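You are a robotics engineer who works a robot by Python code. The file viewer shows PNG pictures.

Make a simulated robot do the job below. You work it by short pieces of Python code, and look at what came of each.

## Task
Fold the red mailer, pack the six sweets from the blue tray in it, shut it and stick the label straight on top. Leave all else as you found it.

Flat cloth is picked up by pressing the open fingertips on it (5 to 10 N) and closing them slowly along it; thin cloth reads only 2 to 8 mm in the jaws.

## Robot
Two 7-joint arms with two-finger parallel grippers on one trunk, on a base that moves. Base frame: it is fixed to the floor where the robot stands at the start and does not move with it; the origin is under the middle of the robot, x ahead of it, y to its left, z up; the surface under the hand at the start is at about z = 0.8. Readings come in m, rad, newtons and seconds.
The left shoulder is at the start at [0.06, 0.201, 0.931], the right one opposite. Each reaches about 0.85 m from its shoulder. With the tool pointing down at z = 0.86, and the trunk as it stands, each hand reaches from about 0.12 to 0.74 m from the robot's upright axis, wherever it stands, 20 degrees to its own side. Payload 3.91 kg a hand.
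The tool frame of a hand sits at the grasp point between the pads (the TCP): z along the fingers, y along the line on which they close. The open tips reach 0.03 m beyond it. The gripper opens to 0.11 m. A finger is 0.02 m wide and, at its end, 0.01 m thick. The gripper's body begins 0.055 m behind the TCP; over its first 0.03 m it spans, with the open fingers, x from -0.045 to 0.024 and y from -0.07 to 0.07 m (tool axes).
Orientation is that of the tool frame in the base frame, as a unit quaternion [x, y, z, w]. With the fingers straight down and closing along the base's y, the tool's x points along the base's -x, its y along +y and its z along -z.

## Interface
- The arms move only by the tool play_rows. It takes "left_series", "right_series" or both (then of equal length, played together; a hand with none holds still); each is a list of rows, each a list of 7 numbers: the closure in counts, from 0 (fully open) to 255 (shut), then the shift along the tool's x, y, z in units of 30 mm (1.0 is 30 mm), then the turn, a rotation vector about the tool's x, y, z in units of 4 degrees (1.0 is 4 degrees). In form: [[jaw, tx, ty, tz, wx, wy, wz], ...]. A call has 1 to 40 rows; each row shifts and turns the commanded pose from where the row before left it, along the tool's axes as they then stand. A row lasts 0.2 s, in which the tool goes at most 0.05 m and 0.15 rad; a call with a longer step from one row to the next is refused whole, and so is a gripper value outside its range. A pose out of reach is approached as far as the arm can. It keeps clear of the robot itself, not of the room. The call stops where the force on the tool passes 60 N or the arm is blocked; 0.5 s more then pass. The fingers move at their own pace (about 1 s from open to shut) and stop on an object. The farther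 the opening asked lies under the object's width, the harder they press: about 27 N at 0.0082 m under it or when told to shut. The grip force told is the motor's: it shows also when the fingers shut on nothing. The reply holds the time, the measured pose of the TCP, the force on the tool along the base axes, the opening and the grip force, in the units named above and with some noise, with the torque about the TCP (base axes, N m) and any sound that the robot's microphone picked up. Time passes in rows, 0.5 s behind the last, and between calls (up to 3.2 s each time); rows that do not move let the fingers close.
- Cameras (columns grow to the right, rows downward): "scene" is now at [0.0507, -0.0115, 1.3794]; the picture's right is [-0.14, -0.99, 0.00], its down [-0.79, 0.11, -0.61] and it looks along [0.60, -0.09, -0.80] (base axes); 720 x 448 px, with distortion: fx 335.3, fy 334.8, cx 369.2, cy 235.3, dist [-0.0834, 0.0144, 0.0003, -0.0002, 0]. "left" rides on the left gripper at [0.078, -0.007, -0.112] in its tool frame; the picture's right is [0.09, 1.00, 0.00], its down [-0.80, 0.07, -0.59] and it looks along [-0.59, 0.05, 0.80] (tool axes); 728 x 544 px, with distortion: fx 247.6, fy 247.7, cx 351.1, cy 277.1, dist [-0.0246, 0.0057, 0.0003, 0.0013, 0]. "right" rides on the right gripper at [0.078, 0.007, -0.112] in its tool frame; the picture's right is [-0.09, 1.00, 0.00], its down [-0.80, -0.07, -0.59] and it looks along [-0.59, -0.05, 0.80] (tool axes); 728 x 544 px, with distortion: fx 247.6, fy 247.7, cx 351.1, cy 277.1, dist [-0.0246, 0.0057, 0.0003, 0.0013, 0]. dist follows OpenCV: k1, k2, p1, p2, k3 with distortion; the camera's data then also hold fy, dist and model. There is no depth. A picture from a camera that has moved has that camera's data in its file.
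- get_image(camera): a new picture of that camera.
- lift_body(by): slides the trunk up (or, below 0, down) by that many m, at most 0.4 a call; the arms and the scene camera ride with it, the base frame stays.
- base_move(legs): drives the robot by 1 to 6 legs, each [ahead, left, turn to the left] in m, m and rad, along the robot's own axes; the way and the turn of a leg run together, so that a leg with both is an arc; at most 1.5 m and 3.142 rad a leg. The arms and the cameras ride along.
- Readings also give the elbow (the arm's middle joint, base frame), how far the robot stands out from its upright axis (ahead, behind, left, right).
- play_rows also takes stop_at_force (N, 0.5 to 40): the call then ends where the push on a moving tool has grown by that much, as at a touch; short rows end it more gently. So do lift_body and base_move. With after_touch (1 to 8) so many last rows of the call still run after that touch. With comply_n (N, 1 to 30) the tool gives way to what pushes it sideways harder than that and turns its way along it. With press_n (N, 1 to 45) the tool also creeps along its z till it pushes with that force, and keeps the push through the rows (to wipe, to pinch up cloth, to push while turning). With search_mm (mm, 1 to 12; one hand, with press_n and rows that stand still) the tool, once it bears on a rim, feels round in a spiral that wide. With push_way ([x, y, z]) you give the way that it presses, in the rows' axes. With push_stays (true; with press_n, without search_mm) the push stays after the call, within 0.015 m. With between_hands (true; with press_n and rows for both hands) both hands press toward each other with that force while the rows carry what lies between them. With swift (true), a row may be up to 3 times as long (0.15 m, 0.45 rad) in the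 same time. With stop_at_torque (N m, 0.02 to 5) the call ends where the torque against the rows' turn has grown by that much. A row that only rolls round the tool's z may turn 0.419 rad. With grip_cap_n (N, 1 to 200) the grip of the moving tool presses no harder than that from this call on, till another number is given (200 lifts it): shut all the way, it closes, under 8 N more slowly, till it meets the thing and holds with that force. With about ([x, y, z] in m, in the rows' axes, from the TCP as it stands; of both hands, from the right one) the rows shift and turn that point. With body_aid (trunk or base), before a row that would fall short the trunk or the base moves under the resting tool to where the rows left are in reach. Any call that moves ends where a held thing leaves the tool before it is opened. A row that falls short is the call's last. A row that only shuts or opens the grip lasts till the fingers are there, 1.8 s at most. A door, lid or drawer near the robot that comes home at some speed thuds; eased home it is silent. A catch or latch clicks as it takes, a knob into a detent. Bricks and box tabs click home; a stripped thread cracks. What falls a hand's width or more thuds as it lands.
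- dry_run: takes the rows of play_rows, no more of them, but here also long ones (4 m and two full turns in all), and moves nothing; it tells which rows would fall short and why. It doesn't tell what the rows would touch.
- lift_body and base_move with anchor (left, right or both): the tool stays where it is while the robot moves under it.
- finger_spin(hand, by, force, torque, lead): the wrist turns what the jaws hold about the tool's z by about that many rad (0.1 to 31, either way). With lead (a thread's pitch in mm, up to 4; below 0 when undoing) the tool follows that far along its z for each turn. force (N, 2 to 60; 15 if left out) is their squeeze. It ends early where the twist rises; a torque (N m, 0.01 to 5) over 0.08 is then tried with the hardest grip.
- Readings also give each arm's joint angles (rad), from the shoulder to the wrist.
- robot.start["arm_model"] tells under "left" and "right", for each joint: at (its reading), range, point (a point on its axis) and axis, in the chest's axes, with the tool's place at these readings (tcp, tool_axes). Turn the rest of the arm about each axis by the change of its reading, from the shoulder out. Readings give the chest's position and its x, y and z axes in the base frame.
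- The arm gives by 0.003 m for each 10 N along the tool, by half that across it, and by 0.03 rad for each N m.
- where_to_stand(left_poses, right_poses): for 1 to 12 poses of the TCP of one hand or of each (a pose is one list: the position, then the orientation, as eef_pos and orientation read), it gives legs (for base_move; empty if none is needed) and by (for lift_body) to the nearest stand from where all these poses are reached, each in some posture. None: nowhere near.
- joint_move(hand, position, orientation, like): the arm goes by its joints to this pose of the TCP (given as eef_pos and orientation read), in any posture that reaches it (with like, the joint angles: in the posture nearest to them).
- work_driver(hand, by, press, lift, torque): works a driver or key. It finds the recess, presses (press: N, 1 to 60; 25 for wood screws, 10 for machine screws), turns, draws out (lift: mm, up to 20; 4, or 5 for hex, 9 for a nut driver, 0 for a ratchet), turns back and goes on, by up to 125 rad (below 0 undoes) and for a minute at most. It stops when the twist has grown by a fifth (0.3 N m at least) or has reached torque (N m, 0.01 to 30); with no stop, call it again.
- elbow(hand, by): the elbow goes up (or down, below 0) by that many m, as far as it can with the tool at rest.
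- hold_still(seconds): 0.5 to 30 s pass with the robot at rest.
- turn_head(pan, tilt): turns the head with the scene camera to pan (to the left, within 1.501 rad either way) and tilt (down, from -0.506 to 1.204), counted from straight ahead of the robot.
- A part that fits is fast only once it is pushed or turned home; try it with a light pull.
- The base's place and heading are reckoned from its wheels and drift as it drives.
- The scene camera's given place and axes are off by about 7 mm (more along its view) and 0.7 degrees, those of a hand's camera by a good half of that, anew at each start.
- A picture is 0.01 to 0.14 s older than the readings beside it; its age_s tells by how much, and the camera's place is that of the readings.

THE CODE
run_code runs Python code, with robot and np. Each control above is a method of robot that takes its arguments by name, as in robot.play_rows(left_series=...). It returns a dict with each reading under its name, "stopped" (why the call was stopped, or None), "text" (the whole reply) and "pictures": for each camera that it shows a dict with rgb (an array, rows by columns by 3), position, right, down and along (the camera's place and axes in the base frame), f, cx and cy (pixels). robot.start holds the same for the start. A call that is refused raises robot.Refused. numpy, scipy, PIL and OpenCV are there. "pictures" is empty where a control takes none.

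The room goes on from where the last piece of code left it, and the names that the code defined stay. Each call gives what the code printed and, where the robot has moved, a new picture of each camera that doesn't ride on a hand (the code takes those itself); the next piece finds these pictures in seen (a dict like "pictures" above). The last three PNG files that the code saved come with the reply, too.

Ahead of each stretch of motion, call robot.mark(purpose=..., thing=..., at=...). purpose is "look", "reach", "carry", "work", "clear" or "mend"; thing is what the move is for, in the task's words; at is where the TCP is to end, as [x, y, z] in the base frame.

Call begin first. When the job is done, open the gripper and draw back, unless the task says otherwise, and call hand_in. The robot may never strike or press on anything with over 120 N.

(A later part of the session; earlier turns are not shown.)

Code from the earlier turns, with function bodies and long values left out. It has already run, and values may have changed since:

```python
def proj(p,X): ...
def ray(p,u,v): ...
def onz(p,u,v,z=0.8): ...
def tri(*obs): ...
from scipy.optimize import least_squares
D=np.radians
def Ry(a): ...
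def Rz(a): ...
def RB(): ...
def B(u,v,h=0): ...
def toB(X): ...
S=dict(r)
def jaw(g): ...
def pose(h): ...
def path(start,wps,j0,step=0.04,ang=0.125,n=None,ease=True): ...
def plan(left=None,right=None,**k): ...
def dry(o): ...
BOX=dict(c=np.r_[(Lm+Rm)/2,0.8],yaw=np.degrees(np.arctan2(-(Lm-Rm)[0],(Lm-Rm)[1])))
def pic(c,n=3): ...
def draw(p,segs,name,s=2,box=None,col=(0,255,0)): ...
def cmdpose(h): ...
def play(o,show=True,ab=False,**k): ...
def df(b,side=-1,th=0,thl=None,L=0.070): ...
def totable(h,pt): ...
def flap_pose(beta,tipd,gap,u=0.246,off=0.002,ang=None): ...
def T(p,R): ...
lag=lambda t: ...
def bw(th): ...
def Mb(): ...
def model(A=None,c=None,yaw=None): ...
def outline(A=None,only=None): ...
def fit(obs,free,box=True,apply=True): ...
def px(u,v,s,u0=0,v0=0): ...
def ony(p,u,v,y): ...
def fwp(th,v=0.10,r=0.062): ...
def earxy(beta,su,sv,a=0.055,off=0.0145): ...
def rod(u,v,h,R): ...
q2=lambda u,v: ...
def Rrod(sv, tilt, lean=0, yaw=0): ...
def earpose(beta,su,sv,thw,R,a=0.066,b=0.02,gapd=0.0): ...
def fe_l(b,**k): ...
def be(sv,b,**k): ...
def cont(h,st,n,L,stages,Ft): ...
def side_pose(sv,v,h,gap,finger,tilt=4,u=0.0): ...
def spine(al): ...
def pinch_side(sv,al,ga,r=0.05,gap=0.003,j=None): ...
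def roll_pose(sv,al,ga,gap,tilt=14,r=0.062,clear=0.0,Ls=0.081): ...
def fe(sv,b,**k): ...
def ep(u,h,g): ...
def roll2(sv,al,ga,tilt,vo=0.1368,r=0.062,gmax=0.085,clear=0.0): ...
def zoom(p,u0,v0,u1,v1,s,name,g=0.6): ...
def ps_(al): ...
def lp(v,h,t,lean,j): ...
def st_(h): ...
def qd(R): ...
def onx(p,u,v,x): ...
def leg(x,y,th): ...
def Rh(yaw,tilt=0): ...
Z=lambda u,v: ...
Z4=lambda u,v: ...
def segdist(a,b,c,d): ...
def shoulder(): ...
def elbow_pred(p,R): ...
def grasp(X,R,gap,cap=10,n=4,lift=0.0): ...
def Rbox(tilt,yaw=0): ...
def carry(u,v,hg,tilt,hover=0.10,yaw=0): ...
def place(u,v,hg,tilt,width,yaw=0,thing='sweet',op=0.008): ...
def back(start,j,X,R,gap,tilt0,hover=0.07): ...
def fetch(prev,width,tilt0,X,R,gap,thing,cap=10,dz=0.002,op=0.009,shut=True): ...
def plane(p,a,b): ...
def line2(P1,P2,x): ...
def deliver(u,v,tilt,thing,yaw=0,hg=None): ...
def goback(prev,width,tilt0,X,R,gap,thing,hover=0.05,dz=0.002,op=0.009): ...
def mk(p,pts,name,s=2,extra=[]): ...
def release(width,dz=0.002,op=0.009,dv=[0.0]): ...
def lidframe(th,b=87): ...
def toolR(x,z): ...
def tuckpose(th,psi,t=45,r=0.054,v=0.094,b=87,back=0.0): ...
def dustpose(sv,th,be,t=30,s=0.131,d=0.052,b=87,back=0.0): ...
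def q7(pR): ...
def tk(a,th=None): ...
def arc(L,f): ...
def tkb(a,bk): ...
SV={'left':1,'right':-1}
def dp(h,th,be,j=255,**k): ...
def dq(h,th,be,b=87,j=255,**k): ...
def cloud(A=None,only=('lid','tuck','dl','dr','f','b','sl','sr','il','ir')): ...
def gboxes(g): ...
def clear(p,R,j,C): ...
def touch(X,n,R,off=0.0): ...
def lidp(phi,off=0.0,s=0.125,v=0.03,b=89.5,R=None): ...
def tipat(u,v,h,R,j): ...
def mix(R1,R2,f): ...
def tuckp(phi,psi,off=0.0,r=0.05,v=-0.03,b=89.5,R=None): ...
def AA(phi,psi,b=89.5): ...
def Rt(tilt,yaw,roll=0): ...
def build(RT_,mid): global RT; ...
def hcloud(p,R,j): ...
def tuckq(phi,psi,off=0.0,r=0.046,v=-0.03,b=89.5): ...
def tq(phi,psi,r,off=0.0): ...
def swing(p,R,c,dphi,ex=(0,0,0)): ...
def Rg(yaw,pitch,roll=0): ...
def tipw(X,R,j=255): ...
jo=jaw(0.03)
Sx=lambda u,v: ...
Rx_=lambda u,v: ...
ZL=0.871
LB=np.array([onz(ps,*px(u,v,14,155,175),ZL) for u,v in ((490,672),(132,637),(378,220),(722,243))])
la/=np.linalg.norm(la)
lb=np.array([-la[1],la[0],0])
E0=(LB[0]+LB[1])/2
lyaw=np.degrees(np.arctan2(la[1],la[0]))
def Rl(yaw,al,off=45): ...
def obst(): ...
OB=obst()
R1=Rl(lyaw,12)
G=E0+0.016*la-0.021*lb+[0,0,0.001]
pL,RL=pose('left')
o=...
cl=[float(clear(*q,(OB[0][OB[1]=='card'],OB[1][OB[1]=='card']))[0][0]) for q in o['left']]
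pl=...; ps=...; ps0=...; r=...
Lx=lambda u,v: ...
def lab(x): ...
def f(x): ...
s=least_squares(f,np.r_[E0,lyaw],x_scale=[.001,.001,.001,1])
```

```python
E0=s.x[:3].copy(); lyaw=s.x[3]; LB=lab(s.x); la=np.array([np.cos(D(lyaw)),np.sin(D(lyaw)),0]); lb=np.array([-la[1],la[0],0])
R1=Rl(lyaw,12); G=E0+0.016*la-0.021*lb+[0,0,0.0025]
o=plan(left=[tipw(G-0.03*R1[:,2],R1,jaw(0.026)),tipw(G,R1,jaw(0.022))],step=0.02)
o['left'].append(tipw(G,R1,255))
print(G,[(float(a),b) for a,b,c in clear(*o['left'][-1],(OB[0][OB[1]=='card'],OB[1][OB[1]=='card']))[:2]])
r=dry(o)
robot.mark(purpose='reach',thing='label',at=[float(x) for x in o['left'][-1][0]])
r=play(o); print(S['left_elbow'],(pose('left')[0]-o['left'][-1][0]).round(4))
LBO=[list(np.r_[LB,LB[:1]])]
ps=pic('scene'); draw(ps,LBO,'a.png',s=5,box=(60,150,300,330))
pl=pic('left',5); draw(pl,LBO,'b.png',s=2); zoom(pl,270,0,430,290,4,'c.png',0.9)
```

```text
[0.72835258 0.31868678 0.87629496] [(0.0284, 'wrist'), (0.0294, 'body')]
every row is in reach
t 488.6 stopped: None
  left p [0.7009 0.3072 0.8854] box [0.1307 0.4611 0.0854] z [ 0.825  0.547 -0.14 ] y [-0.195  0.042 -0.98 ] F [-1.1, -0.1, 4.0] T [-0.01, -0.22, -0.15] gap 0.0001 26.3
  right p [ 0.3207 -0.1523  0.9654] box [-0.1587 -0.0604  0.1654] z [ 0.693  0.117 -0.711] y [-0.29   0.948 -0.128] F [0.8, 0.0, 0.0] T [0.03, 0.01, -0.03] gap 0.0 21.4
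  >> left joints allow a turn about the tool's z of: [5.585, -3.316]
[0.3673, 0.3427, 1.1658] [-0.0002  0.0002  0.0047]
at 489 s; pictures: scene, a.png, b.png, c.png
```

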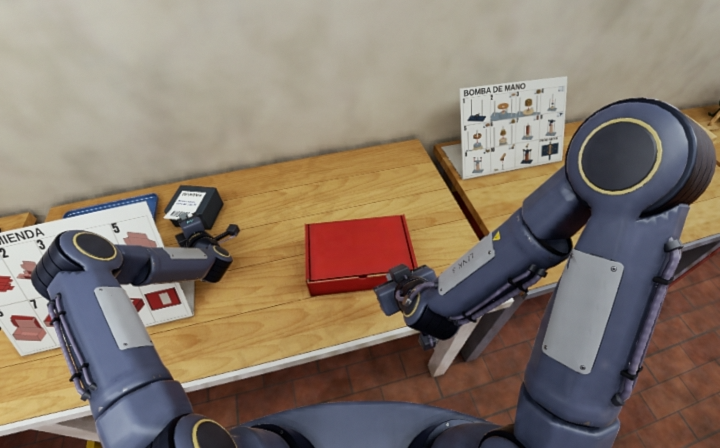

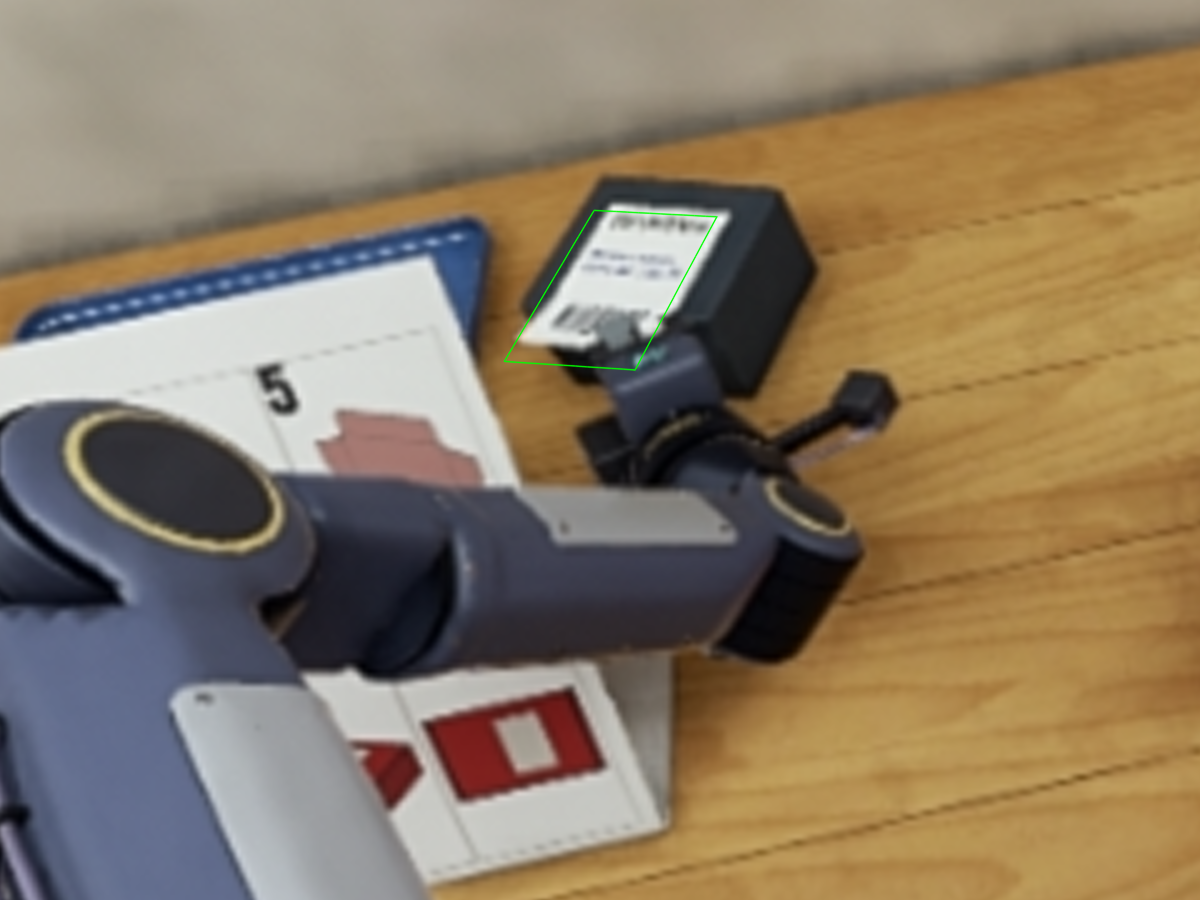

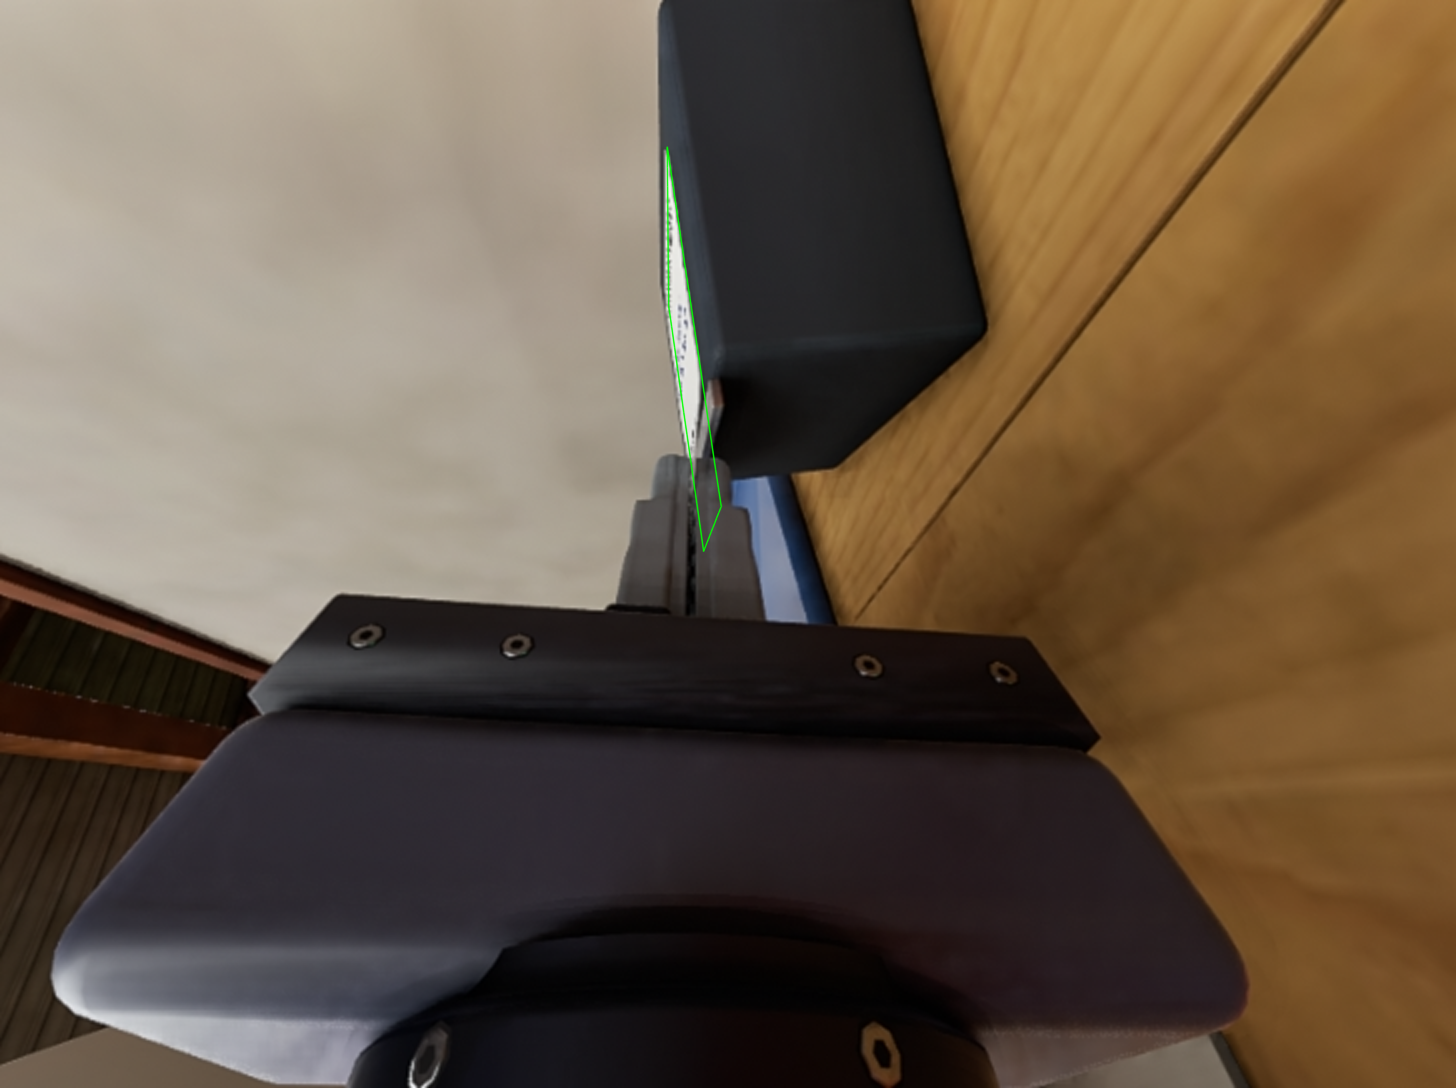

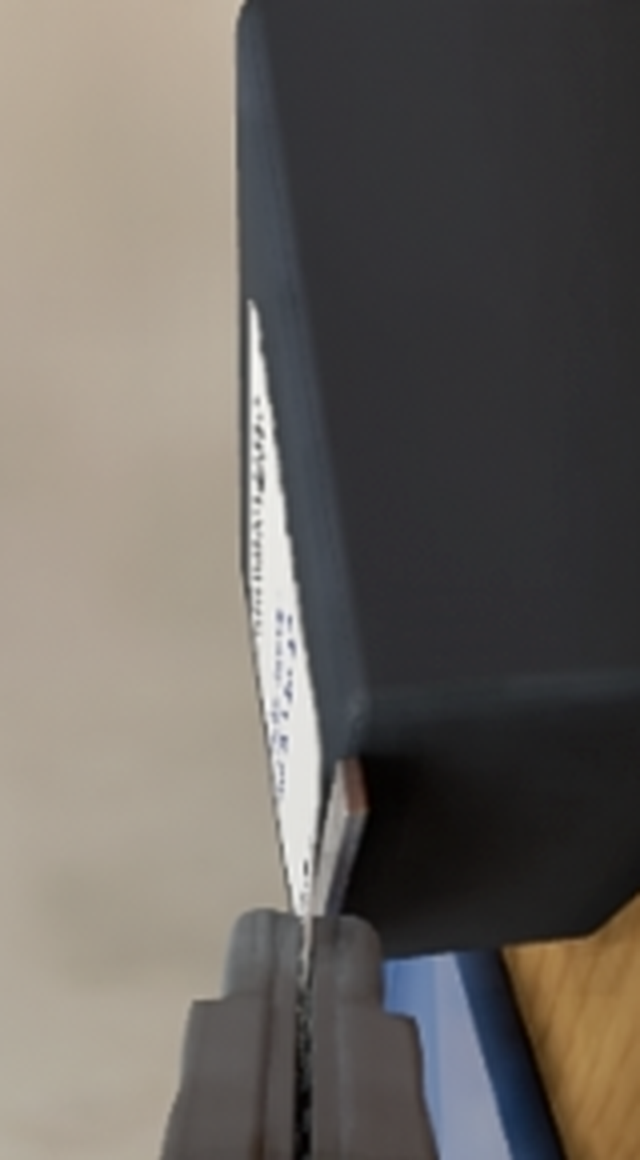

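```python
pL,RL=pose('left'); T0=pL+0.03*RL[:,2]; print(T0,(T0-E0)@la,(T0-E0)@lb)
def peel(da,dz,al): return tipw(T0+da*la+[0,0,dz],Rl(lyaw,al))
rows=[peel(0.0005,0.004,14),peel(0.0015,0.009,17),peel(0.003,0.014,20),peel(0.0045,0.02,23)]
OBc=(OB[0][OB[1]=='card'],OB[1][OB[1]=='card'])
print([float(clear(*q,OBc)[0][0]) for q in rows+[peel(0.014,0.05,30),peel(0.014,0.07,30)]])
o={'left':rows}; dry(o)
robot.mark(purpose='work',thing='label',at=[float(x) for x in rows[-1][0]])
r=play(o,stop_at_force=10); print(S['left_elbow'],(pose('left')[0]-o['left'][-1][0]).round(4))
ps=pic('scene'); draw(ps,[],'a.png',s=7,box=(130,160,270,290))
pl=pic('left',5); zoom(pl,270,0,560,290,4,'c.png',0.9)
pr=pic('right',4); zoom(pr,480,240,600,320,10,'b.png',0.7)
```

```text
[0.72825132 0.3187827  0.88118737] 0.015869830721593342 -0.020949925714778456
[0.0277, 0.0281, 0.0268, 0.0255, 0.0245, 0.0171]
every row is in reach
t 490.1 stopped: None
  left p [0.7048 0.3034 0.9062] box [0.1353 0.4581 0.1062] z [ 0.778  0.56  -0.284] y [-0.387  0.071 -0.919] F [0.3, 0.0, -0.1] T [0.0, 0.0, 0.04] gap 0.0 26.3
  right p [ 0.321  -0.1522  0.9653] box [-0.1584 -0.0602  0.1653] z [ 0.693  0.116 -0.711] y [-0.289  0.949 -0.127] F [0.0, 0.0, -0.4] T [-0.01, -0.01, -0.01] gap 0.0 21.4
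  >> left joints allow a turn about the tool's z of: [6.283, -3.665]
[0.3643, 0.336, 1.2068] [-0.0015 -0.0015 -0.0033]
at 490 s; pictures: scene, a.png, c.png, b.png
```

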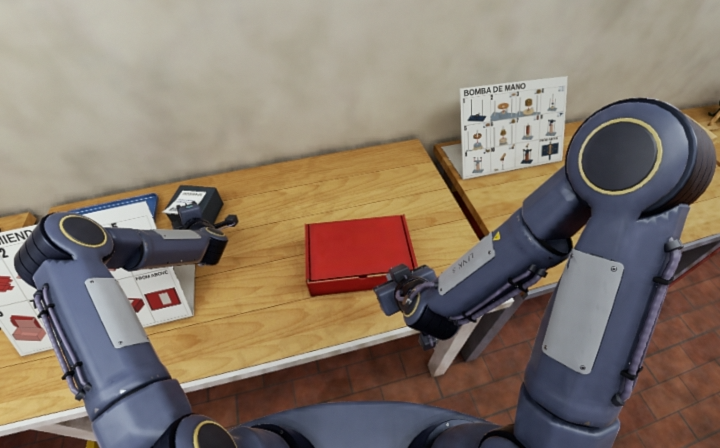

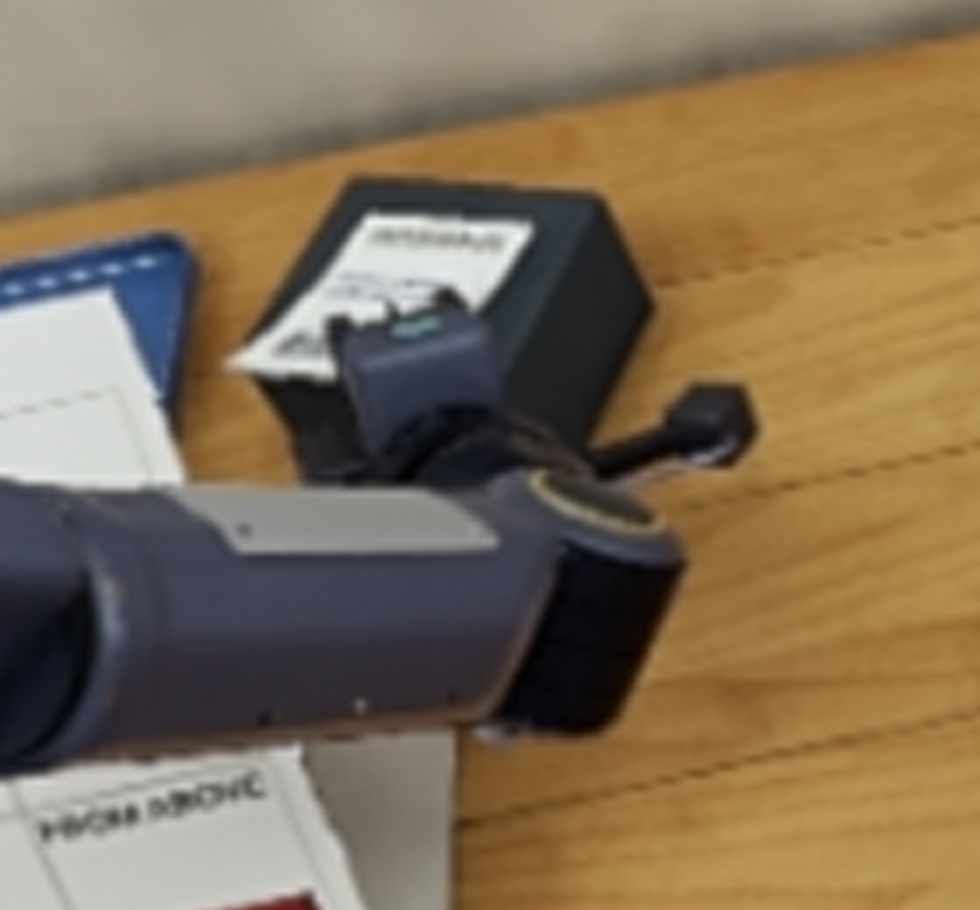

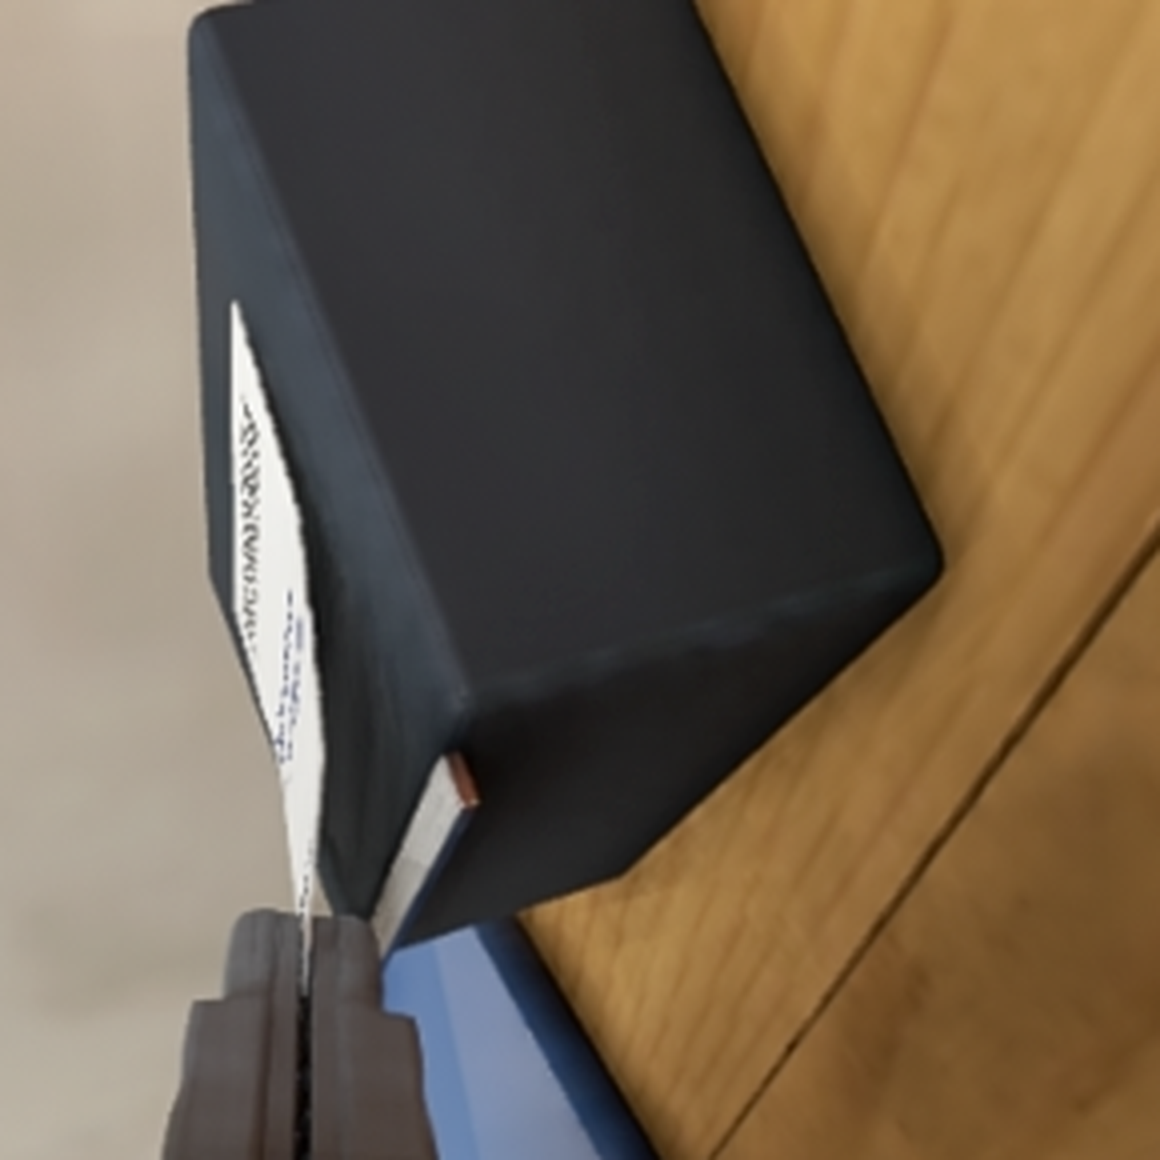

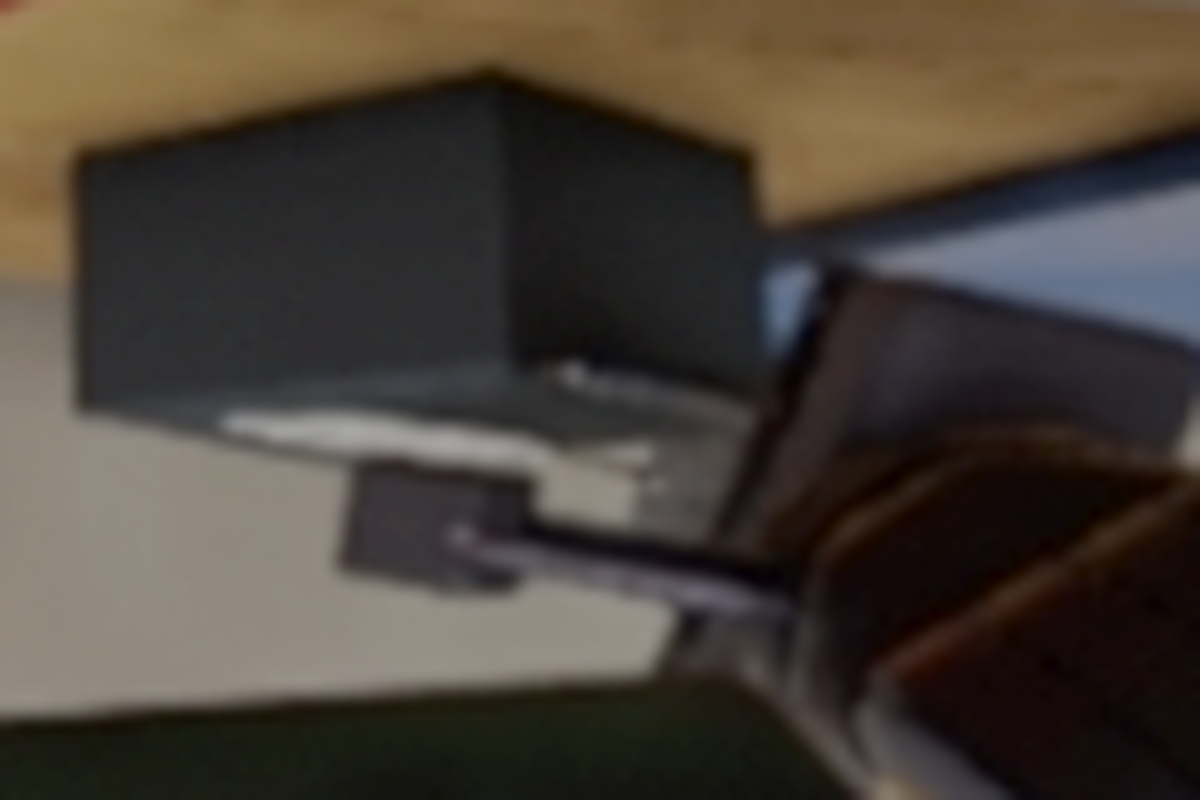

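```python
pL,RL=pose('left'); T1=pL+0.03*RL[:,2]
rows=[tipw(T1+a*la-b*lb+[0,0,z],RL) for a,b,z in ((0.001,0,0.005),(0.003,0,0.013),(0.0055,0,0.022),(0.008,0,0.031),(0.010,0.0005,0.04),(0.0115,0.002,0.049),(0.012,0.004,0.055))]
print([float(clear(*q,OBc)[0][0]) for q in rows])
o={'left':rows}; dry(o)
robot.mark(purpose='work',thing='label',at=[float(x) for x in rows[-1][0]])
r=play(o); print(S['left_elbow'],(pose('left')[0]-o['left'][-1][0]).round(4))
ps=pic('scene'); draw(ps,[],'a.png',s=7,box=(130,140,270,270))
pl=pic('left',5); zoom(pl,270,0,560,290,4,'c.png',0.9)
pr=pic('right',4); zoom(pr,480,240,600,320,10,'b.png',0.7)
```

```text
[0.0271, 0.0269, 0.0269, 0.0267, 0.0266, 0.0269, 0.0272]
every row is in reach
t 491.9 stopped: None
  left p [0.7146 0.2967 0.9612] box [0.1461 0.4533 0.1612] z [ 0.779  0.561 -0.282] y [-0.386  0.074 -0.92 ] F [0.3, -0.8, 0.5] T [0.0, 0.03, 0.03] gap 0.0 26.3
  right p [ 0.321  -0.1522  0.9653] box [-0.1584 -0.0602  0.1653] z [ 0.693  0.117 -0.711] y [-0.29   0.948 -0.128] F [-0.3, -0.7, 0.0] T [0.0, 0.01, -0.01] gap 0.0 21.4
  >> left joints allow a turn about the tool's z of: [6.283, -3.84]
[0.3549, 0.3289, 1.2434] [0.0002 0.0016 0.    ]
at 492 s; pictures: scene, a.png, c.png, b.png
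```

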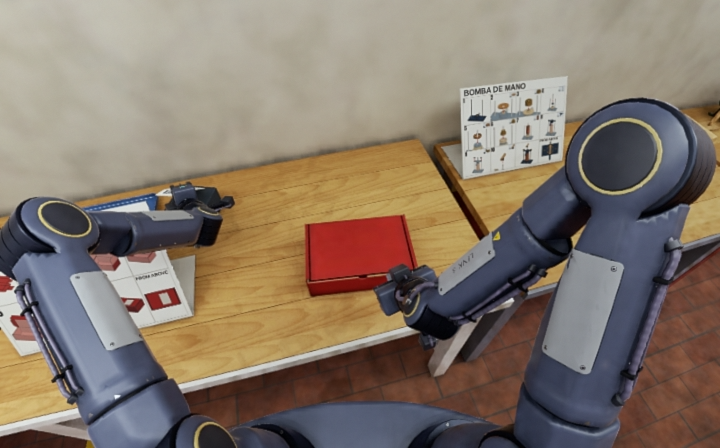

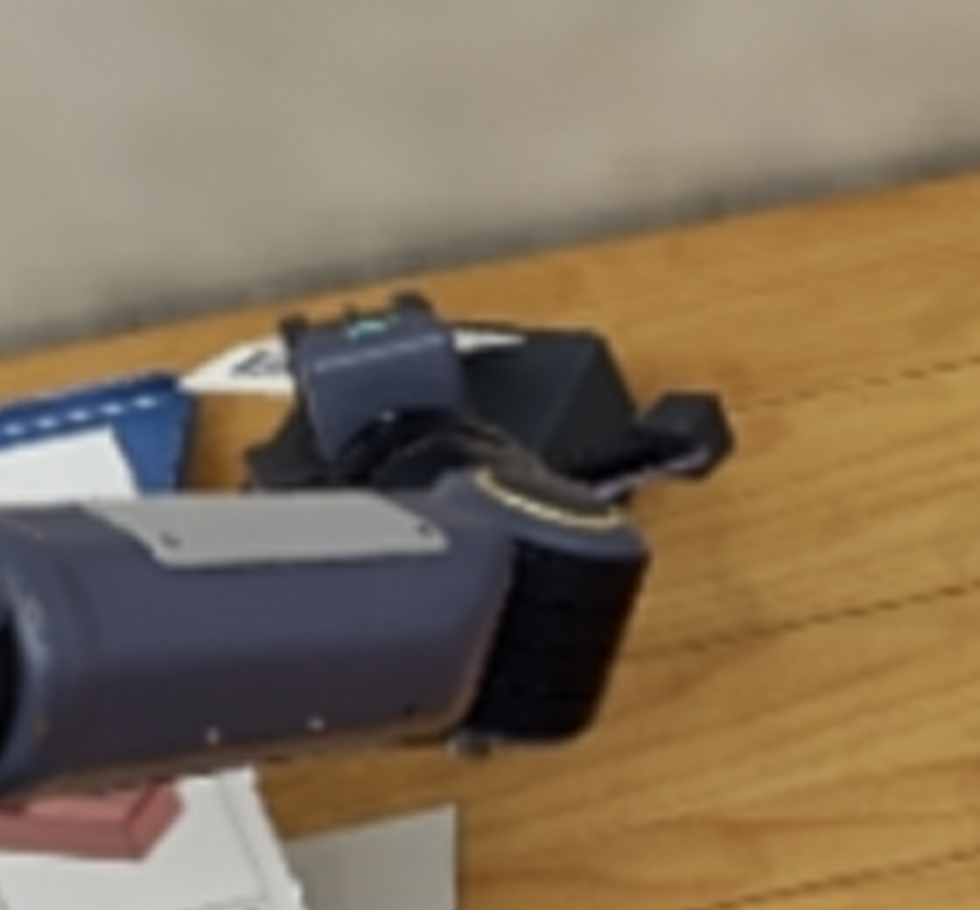

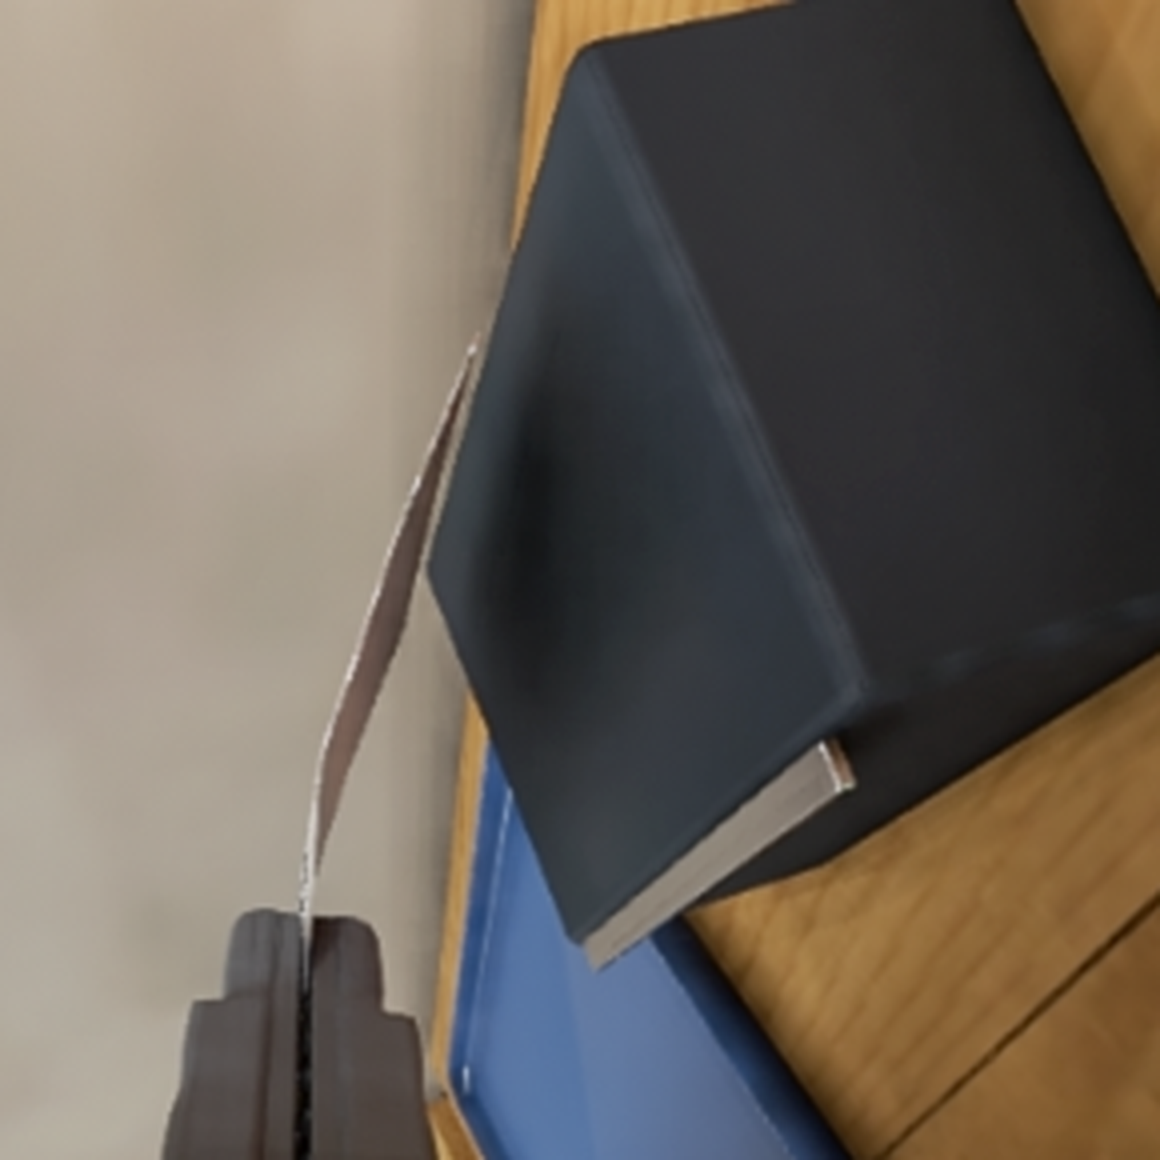

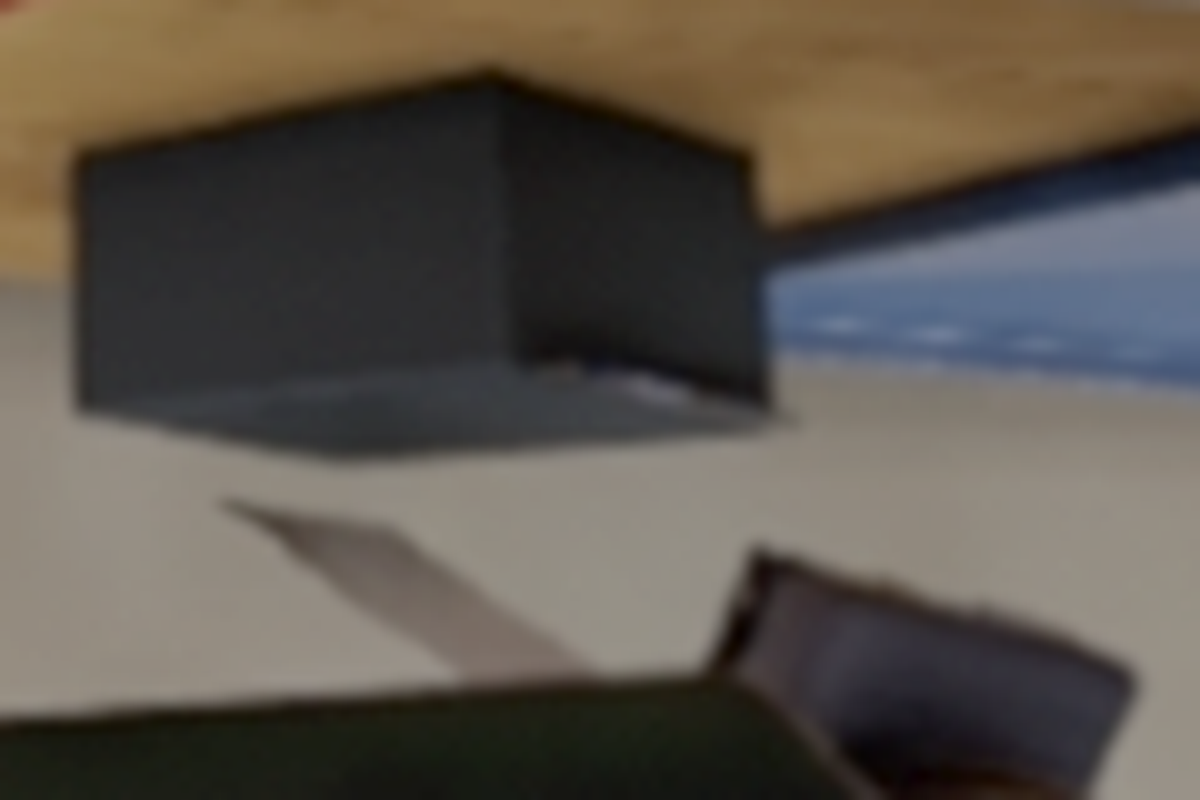

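```python
pL,RL=pose('left'); pR,RR=pose('right'); T1=pL+0.03*RL[:,2]
R2=Rl(BOX['yaw'],12); RP=Rbox(0,0)
P2=B(-0.034,-0.021,0.150)
L=path((pL,RL),[tipw(T1+[-0.008,-0.06,0.008],mix(RL,R2,0.15)),tipw((0.64,0.08,0.968),mix(RL,R2,0.5)),tipw(B(0.0,0.04,0.163),mix(RL,R2,0.9)),tipw(P2,R2)],255,step=0.034)
Rr=path((pR,RR),[tipw(B(-0.09,-0.055,0.185),mix(RR,RP,0.35)),tipw(B(0.035,-0.02,0.2),RP)],255,step=0.035)
print(len(L),len(Rr)); Rr+=[Rr[-1]]*(len(L)-len(Rr))
o={'left':L,'right':Rr}; r=dry(o)
C=cloud(only=('lid','f','sl','sr','pl','pr'))
print([float(clear(*q,OBc)[0][0]) for q in L[:8]]); print([float(clear(*q,C)[0][0]) for q in L[8:]]); print([float(clear(*q,hcloud(*l))[0][0]) for q,l in zip(Rr,L)])
for al in (12,20,30):
    for u in (-0.04,-0.036):
        q=tipw(B(u,-0.021,0.096),Rl(BOX['yaw'],al)); print(al,u,[(float(a),b,str(c)) for a,b,c in clear(*q,C)[:4]])
full={'left':[L[6],L[10],L[-1],tipw(B(-0.04,-0.021,0.096),R2),tipw(B(-0.04,-0.021,0.096),R2),tipw(B(-0.08,-0.06,0.11),R2)],'right':[Rr[6],Rr[10],Rr[-1],tipw(B(0.045,0,0.12),RP),tipw(B(0.045,0,0.083),RP),tipw(B(0.045,0,0.083),RP)]}
dry(full)
```

```text
19 9
every row is in reach
[0.0351, 0.0566, 0.0838, 0.1079, 0.1295, 0.1519, 0.1764, 0.2025]
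[0.0355, 0.0298, 0.0306, 0.0297, 0.0286, 0.0271, 0.0255, 0.0235, 0.0182, 0.0105, 0.0075]
[0.2916, 0.2614, 0.2178, 0.169, 0.1179, 0.0755, 0.0391, 0.0352, 0.0414, 0.0208, -0.0012, -0.0012, -0.0009, 0.0247, 0.0366, 0.0417, 0.0479, 0.0583, 0.0639]
12 -0.04 [(-0.0012, 'body', 'f'), (-0.0003, 'fin+1', 'lid'), (0.0036, 'tip+1', 'lid'), (0.0103, 'cam', 'sr')]
12 -0.036 [(-0.0012, 'body', 'f'), (-0.0001, 'fin+1', 'lid'), (0.0037, 'tip+1', 'lid'), (0.01, 'cam', 'sr')]
20 -0.04 [(0.0006, 'body', 'f'), (0.002, 'fin+1', 'lid'), (0.0033, 'tip+1', 'lid'), (0.0117, 'cam', 'sr')]
20 -0.036 [(-0.0012, 'body', 'f'), (0.0017, 'fin+1', 'lid'), (0.0031, 'tip+1', 'lid'), (0.0103, 'cam', 'sr')]
30 -0.04 [(0.0028, 'tip+1', 'lid'), (0.0047, 'fin+1', 'lid'), (0.0062, 'body', 'f'), (0.0114, 'tip-1', 'lid')]
30 -0.036 [(0.0027, 'tip+1', 'lid'), (0.0028, 'body', 'f'), (0.0046, 'fin+1', 'lid'), (0.0112, 'tip-1', 'lid')]
every row is in reach
at 492 s; pictures: scene
```

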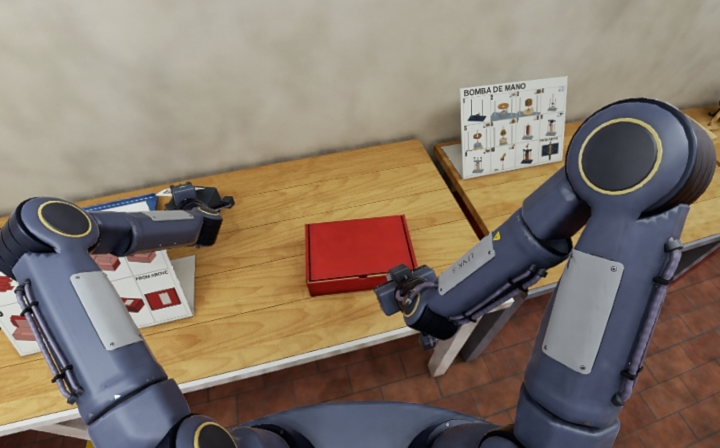

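```python
Rt0=Rl(0,0)  # tool in label frame (a,b,n)
RLab=RL@Rt0.T; print(RLab.round(3))
edge=[(306,915),(310,850),(316,790),(325,742),(345,682),(368,620),(395,545),(418,480),(445,415),(478,335)]
O=T1+RLab@[-0.016,-0.0185,0]
for u,v in edge:
    d=ray(pl,*px(u,v,4,270,0)); n=RLab[:,1]; t=((O-pl['position'])@n)/(d@n); X=pl['position']+t*d
    print((RLab.T@(X-O)).round(4))
O2=T1+RLab@[-0.016,0.0605,0]
for u,v in [(320,870),(345,785),(385,690),(420,590),(432,520)]:
    d=ray(pl,*px(u,v,4,270,0)); n=RLab[:,1]; t=((O2-pl['position'])@n)/(d@n); X=pl['position']+t*d
    print('L',(RLab.T@(X-O2)).round(4))
X,res=tri((pl,*px(478,335,4,270,0)),(ps,*px(527,340,7,130,140))); print('far right',(RLab.T@(X-O)).round(4),res)
X,res=tri((pl,*px(478,335,4,270,0)),(pr,*px(218,500,10,480,240))); print('far right',(RLab.T@(X-O)).round(4),res)
```

```text
[[ 0.851  0.377  0.366]
 [-0.349  0.926 -0.143]
 [-0.393 -0.006  0.92 ]]
[0.0174 0.     0.0001]
[0.0272 0.     0.0001]
[ 0.0365 -0.     -0.0002]
[ 0.0441  0.     -0.001 ]
[ 0.054   0.     -0.0034]
[ 0.0645  0.     -0.0062]
[ 0.0776 -0.     -0.0097]
[ 0.0893 -0.     -0.0127]
[ 0.1015  0.     -0.0164]
[ 0.117   0.     -0.0211]
L [ 0.0567  0.     -0.004 ]
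L [ 0.0779 -0.     -0.0085]
L [ 0.1026 -0.     -0.0165]
L [ 0.1297  0.     -0.0236]
L [ 0.1491  0.     -0.0257]
far right [ 0.1035 -0.0164 -0.0161] [array([-3.4, -7.2]), array([-0.9,  1.1])]
far right [ 0.1168 -0.0022 -0.0193] [array([-2.1, -3.2]), array([ 0.9, -0.4])]
at 492 s; pictures: none, as the robot has not moved
```

```python
from scipy.optimize import minimize
SL=0.0398; KK=6.5; AT=0.016
def shape(al,hgt):
    """tip at height hgt above lid; returns th2,th3,horizontal reach from tip, z of hinges/end"""
    a=D(al); z1=hgt-(SL-AT)*np.sin(a)
    E=lambda t:0.5*KK*((t[0]-a)**2+(t[1]-t[0])**2)-1.5*np.sin(t[0])-0.5*np.sin(t[1])
    cons=[{'type':'ineq','fun':lambda t:z1/SL-np.sin(t[0])},{'type':'ineq','fun':lambda t:z1/SL-np.sin(t[0])-np.sin(t[1])}]
    t=minimize(E,[0,0],constraints=cons,method='SLSQP').x
    return np.degrees(t),(SL-AT)*np.cos(a)+SL*np.cos(t).sum(),(z1,z1-SL*np.sin(t[0]),z1-SL*np.sin(t).sum())
print(shape(23,0.2))
HL=0.0825; UF=0.0585
for al,hg in ((18,0.08),(18,0.055),(18,0.05),(20,0.043),(23,0.036),(26,0.029),(29,0.023),(32,0.018),(33,0.015)):
    t,x,z=shape(al,hg); q=tipw(B(UF-x,-0.021,HL+hg),Rl(BOX['yaw'],al))
    print(al,hg,t.round(1),round(UF-x,4),np.round(z,4),[(float(a),b,str(c)) for a,b,c in clear(*q,C)[:3]])
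R2=Rl(BOX['yaw'],18); P2=B(UF-shape(18,0.08)[1],-0.021,HL+0.08)
L=path((pL,RL),[tipw(T1+[-0.02,-0.06,0.008],mix(RL,R2,0.15)),tipw((0.60,0.13,0.97),mix(RL,R2,0.5)),tipw(B(-0.02,0.12,0.17),mix(RL,R2,0.85)),tipw(P2,R2)],255,step=0.036)
jp=jaw(0.036)
Rr=path((pR,RR),[tipw(B(-0.09,-0.055,0.185),mix(RR,RP,0.35),jaw(0.015)),tipw(B(0.04,-0.01,0.2),RP,jp)],255,step=0.035)
print(len(L),len(Rr)); Rr+=[Rr[-1]]*(len(L)-len(Rr))
o={'left':L,'right':Rr}; r=dry(o)
print([float(clear(*q,OBc)[0][0]) for q in L[:8]]); print([float(clear(*q,C)[0][0]) for q in L[8:]]); print([float(clear(*q,hcloud(*l))[0][0]) for q,l in zip(Rr,L)])
```

```text
(array([36.93295041, 40.29635393]), np.float64(0.08407755440615863), (np.float64(0.1907005991419553), np.float64(0.16678557438107947), np.float64(0.14104527282427046)))
18 0.08 [32.7 36.2] -0.0297 [0.0726 0.0512 0.0276] [(0.0263, 'body', 'f'), (0.0648, 'cam', 'pr'), (0.0675, 'fin+1', 'lid')]
18 0.055 [32.7 36.3] -0.0297 [0.0476 0.0261 0.0026] [(0.0027, 'body', 'f'), (0.0409, 'cam', 'pr'), (0.0425, 'fin+1', 'lid')]
18 0.05 [31.1 33.8] -0.0313 [0.0426 0.0221 0.    ] [(0.0024, 'body', 'f'), (0.0362, 'cam', 'pr'), (0.0375, 'fin+1', 'lid')]
20 0.043 [26.4 25.6] -0.0354 [0.0349 0.0172 0.    ] [(0.0062, 'body', 'f'), (0.0311, 'fin+1', 'lid'), (0.0313, 'cam', 'sr')]
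23 0.036 [22.  17.3] -0.0383 [0.0267 0.0118 0.    ] [(0.0092, 'body', 'f'), (0.025, 'fin+1', 'lid'), (0.0254, 'tip+1', 'lid')]
26 0.029 [17.8  9.3] -0.0401 [0.0186 0.0064 0.    ] [(0.0106, 'body', 'f'), (0.0183, 'tip+1', 'lid'), (0.0189, 'fin+1', 'lid')]
29 0.023 [14.2  2.4] -0.0407 [0.0115 0.0017 0.    ] [(0.0107, 'body', 'f'), (0.0123, 'tip+1', 'lid'), (0.0138, 'fin+1', 'lid')]
32 0.018 [7.8 0. ] -0.0409 [0.0054 0.     0.    ] [(0.0074, 'tip+1', 'lid'), (0.0099, 'fin+1', 'lid'), (0.0107, 'body', 'f')]
33 0.015 [ 2.9 -0. ] -0.041 [0.002 0.    0.   ] [(0.0043, 'tip+1', 'lid'), (0.0072, 'fin+1', 'lid'), (0.0098, 'body', 'f')]
18 9
every row is in reach
[0.0347, 0.0554, 0.0785, 0.0951, 0.1109, 0.1323, 0.1582, 0.1797]
[0.0439, 0.0352, 0.0379, 0.0365, 0.0345, 0.0334, 0.0319, 0.0297, 0.0274, 0.0263]
[0.2901, 0.2563, 0.2086, 0.1572, 0.1098, 0.0764, 0.0604, 0.0606, 0.0433, 0.0378, 0.0376, 0.0528, 0.0577, 0.0616, 0.0613, 0.0577, 0.0589, 0.0571]
at 492 s; pictures: scene
```

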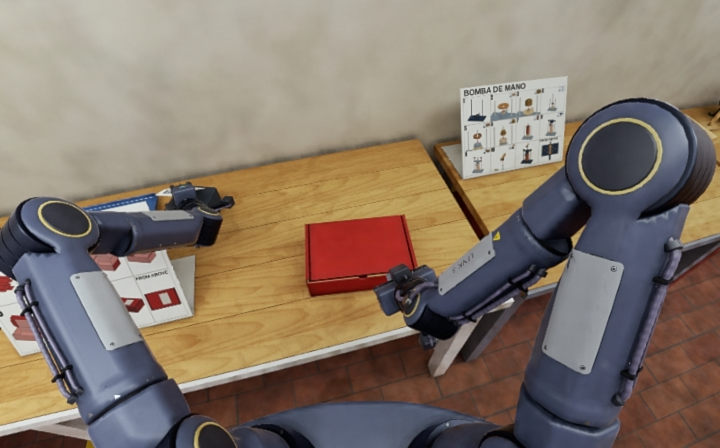

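```python
R2=Rl(BOX['yaw'],22); P2=B(UF-shape(22,0.085)[1],-0.021,HL+0.085)
L=path((pL,RL),[tipw(T1+[-0.02,-0.06,0.01],mix(RL,R2,0.15)),tipw((0.60,0.13,0.973),mix(RL,R2,0.5)),tipw(B(-0.02,0.12,0.174),mix(RL,R2,0.85)),tipw(P2,R2)],255,step=0.036)
Rr=Rr[:9]+[Rr[8]]*(len(L)-9)
o={'left':L,'right':Rr}; r=dry(o)
hh=min(float(clear(*q,hcloud(*l))[0][0]) for q,l in zip(Rr,L)); print(hh)
if hh>0.025 and 'every row' in r['text']:
    robot.mark(purpose='carry',thing='label',at=[float(x) for x in L[-1][0]])
    r=play(o)
    for h in SV: print(h,(RB().T@(pose(h)[0]-o[h][-1][0])).round(4),S[h+'_elbow'])
    def labelmodel(al=None):
        p,R=pose('left'); RLab=R@Rt0.T; T=p+0.03*R[:,2]; al=np.degrees(np.arcsin(-RLab[2,0])); t,x,z=shape(al,toB(T)[2]-HL)
        pts=[np.array([-AT,0,0]),np.array([SL-AT,0,0])]
        for th in t: d=D(th-al); pts.append(pts[-1]+SL*np.array([np.cos(d),0,-np.sin(d)]))
        Rr_=[T+RLab@(q+[0,-0.0185,0]) for q in pts]; Ll=[T+RLab@(q+[0,0.0605,0]) for q in pts]
        return np.array(Rr_+Ll[::-1])
    LM=labelmodel(); ov=outline(only=['lid','f','pl','pr'])+[(list(np.r_[LM,LM[:1]]),(0,128,255))]
    ps=pic('scene'); draw(ps,ov,'a.png',s=4,box=(230,130,500,360))
    pl=pic('left',4); draw(pl,ov,'b.png',s=2)
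    pr=pic('right',4); draw(pr,ov,'c.png',s=3,box=(130,0,600,330))
```

```text
every row is in reach
0.0351
t 496.8 stopped: None
  left p [ 0.435  -0.1553  0.9757] box [-0.0457 -0.0424  0.1757] z [ 0.655  0.706 -0.27 ] y [-0.385  0.004 -0.923] F [0.9, 0.1, 0.7] T [-0.03, -0.03, -0.04] gap 0.0 26.5
  right p [ 0.5245 -0.14    1.0304] box [ 0.0394 -0.0109  0.2304] z [-0.002  0.002 -1.   ] y [0.006 1.    0.002] F [-0.1, -0.2, 0.6] T [0.02, 0.05, 0.0] gap 0.0356 0.0
  >> left joints allow a turn about the tool's z of: [3.491, -2.443]
  >> right joints allow a turn about the tool's z of: [2.793, -3.665]
left [ 0.0004 -0.0001  0.0003] [0.2627, -0.0392, 1.2367]
right [-0.0006 -0.0009  0.0004] [0.2337, -0.2319, 1.3068]
at 497 s; pictures: scene, a.png, b.png, c.png
```

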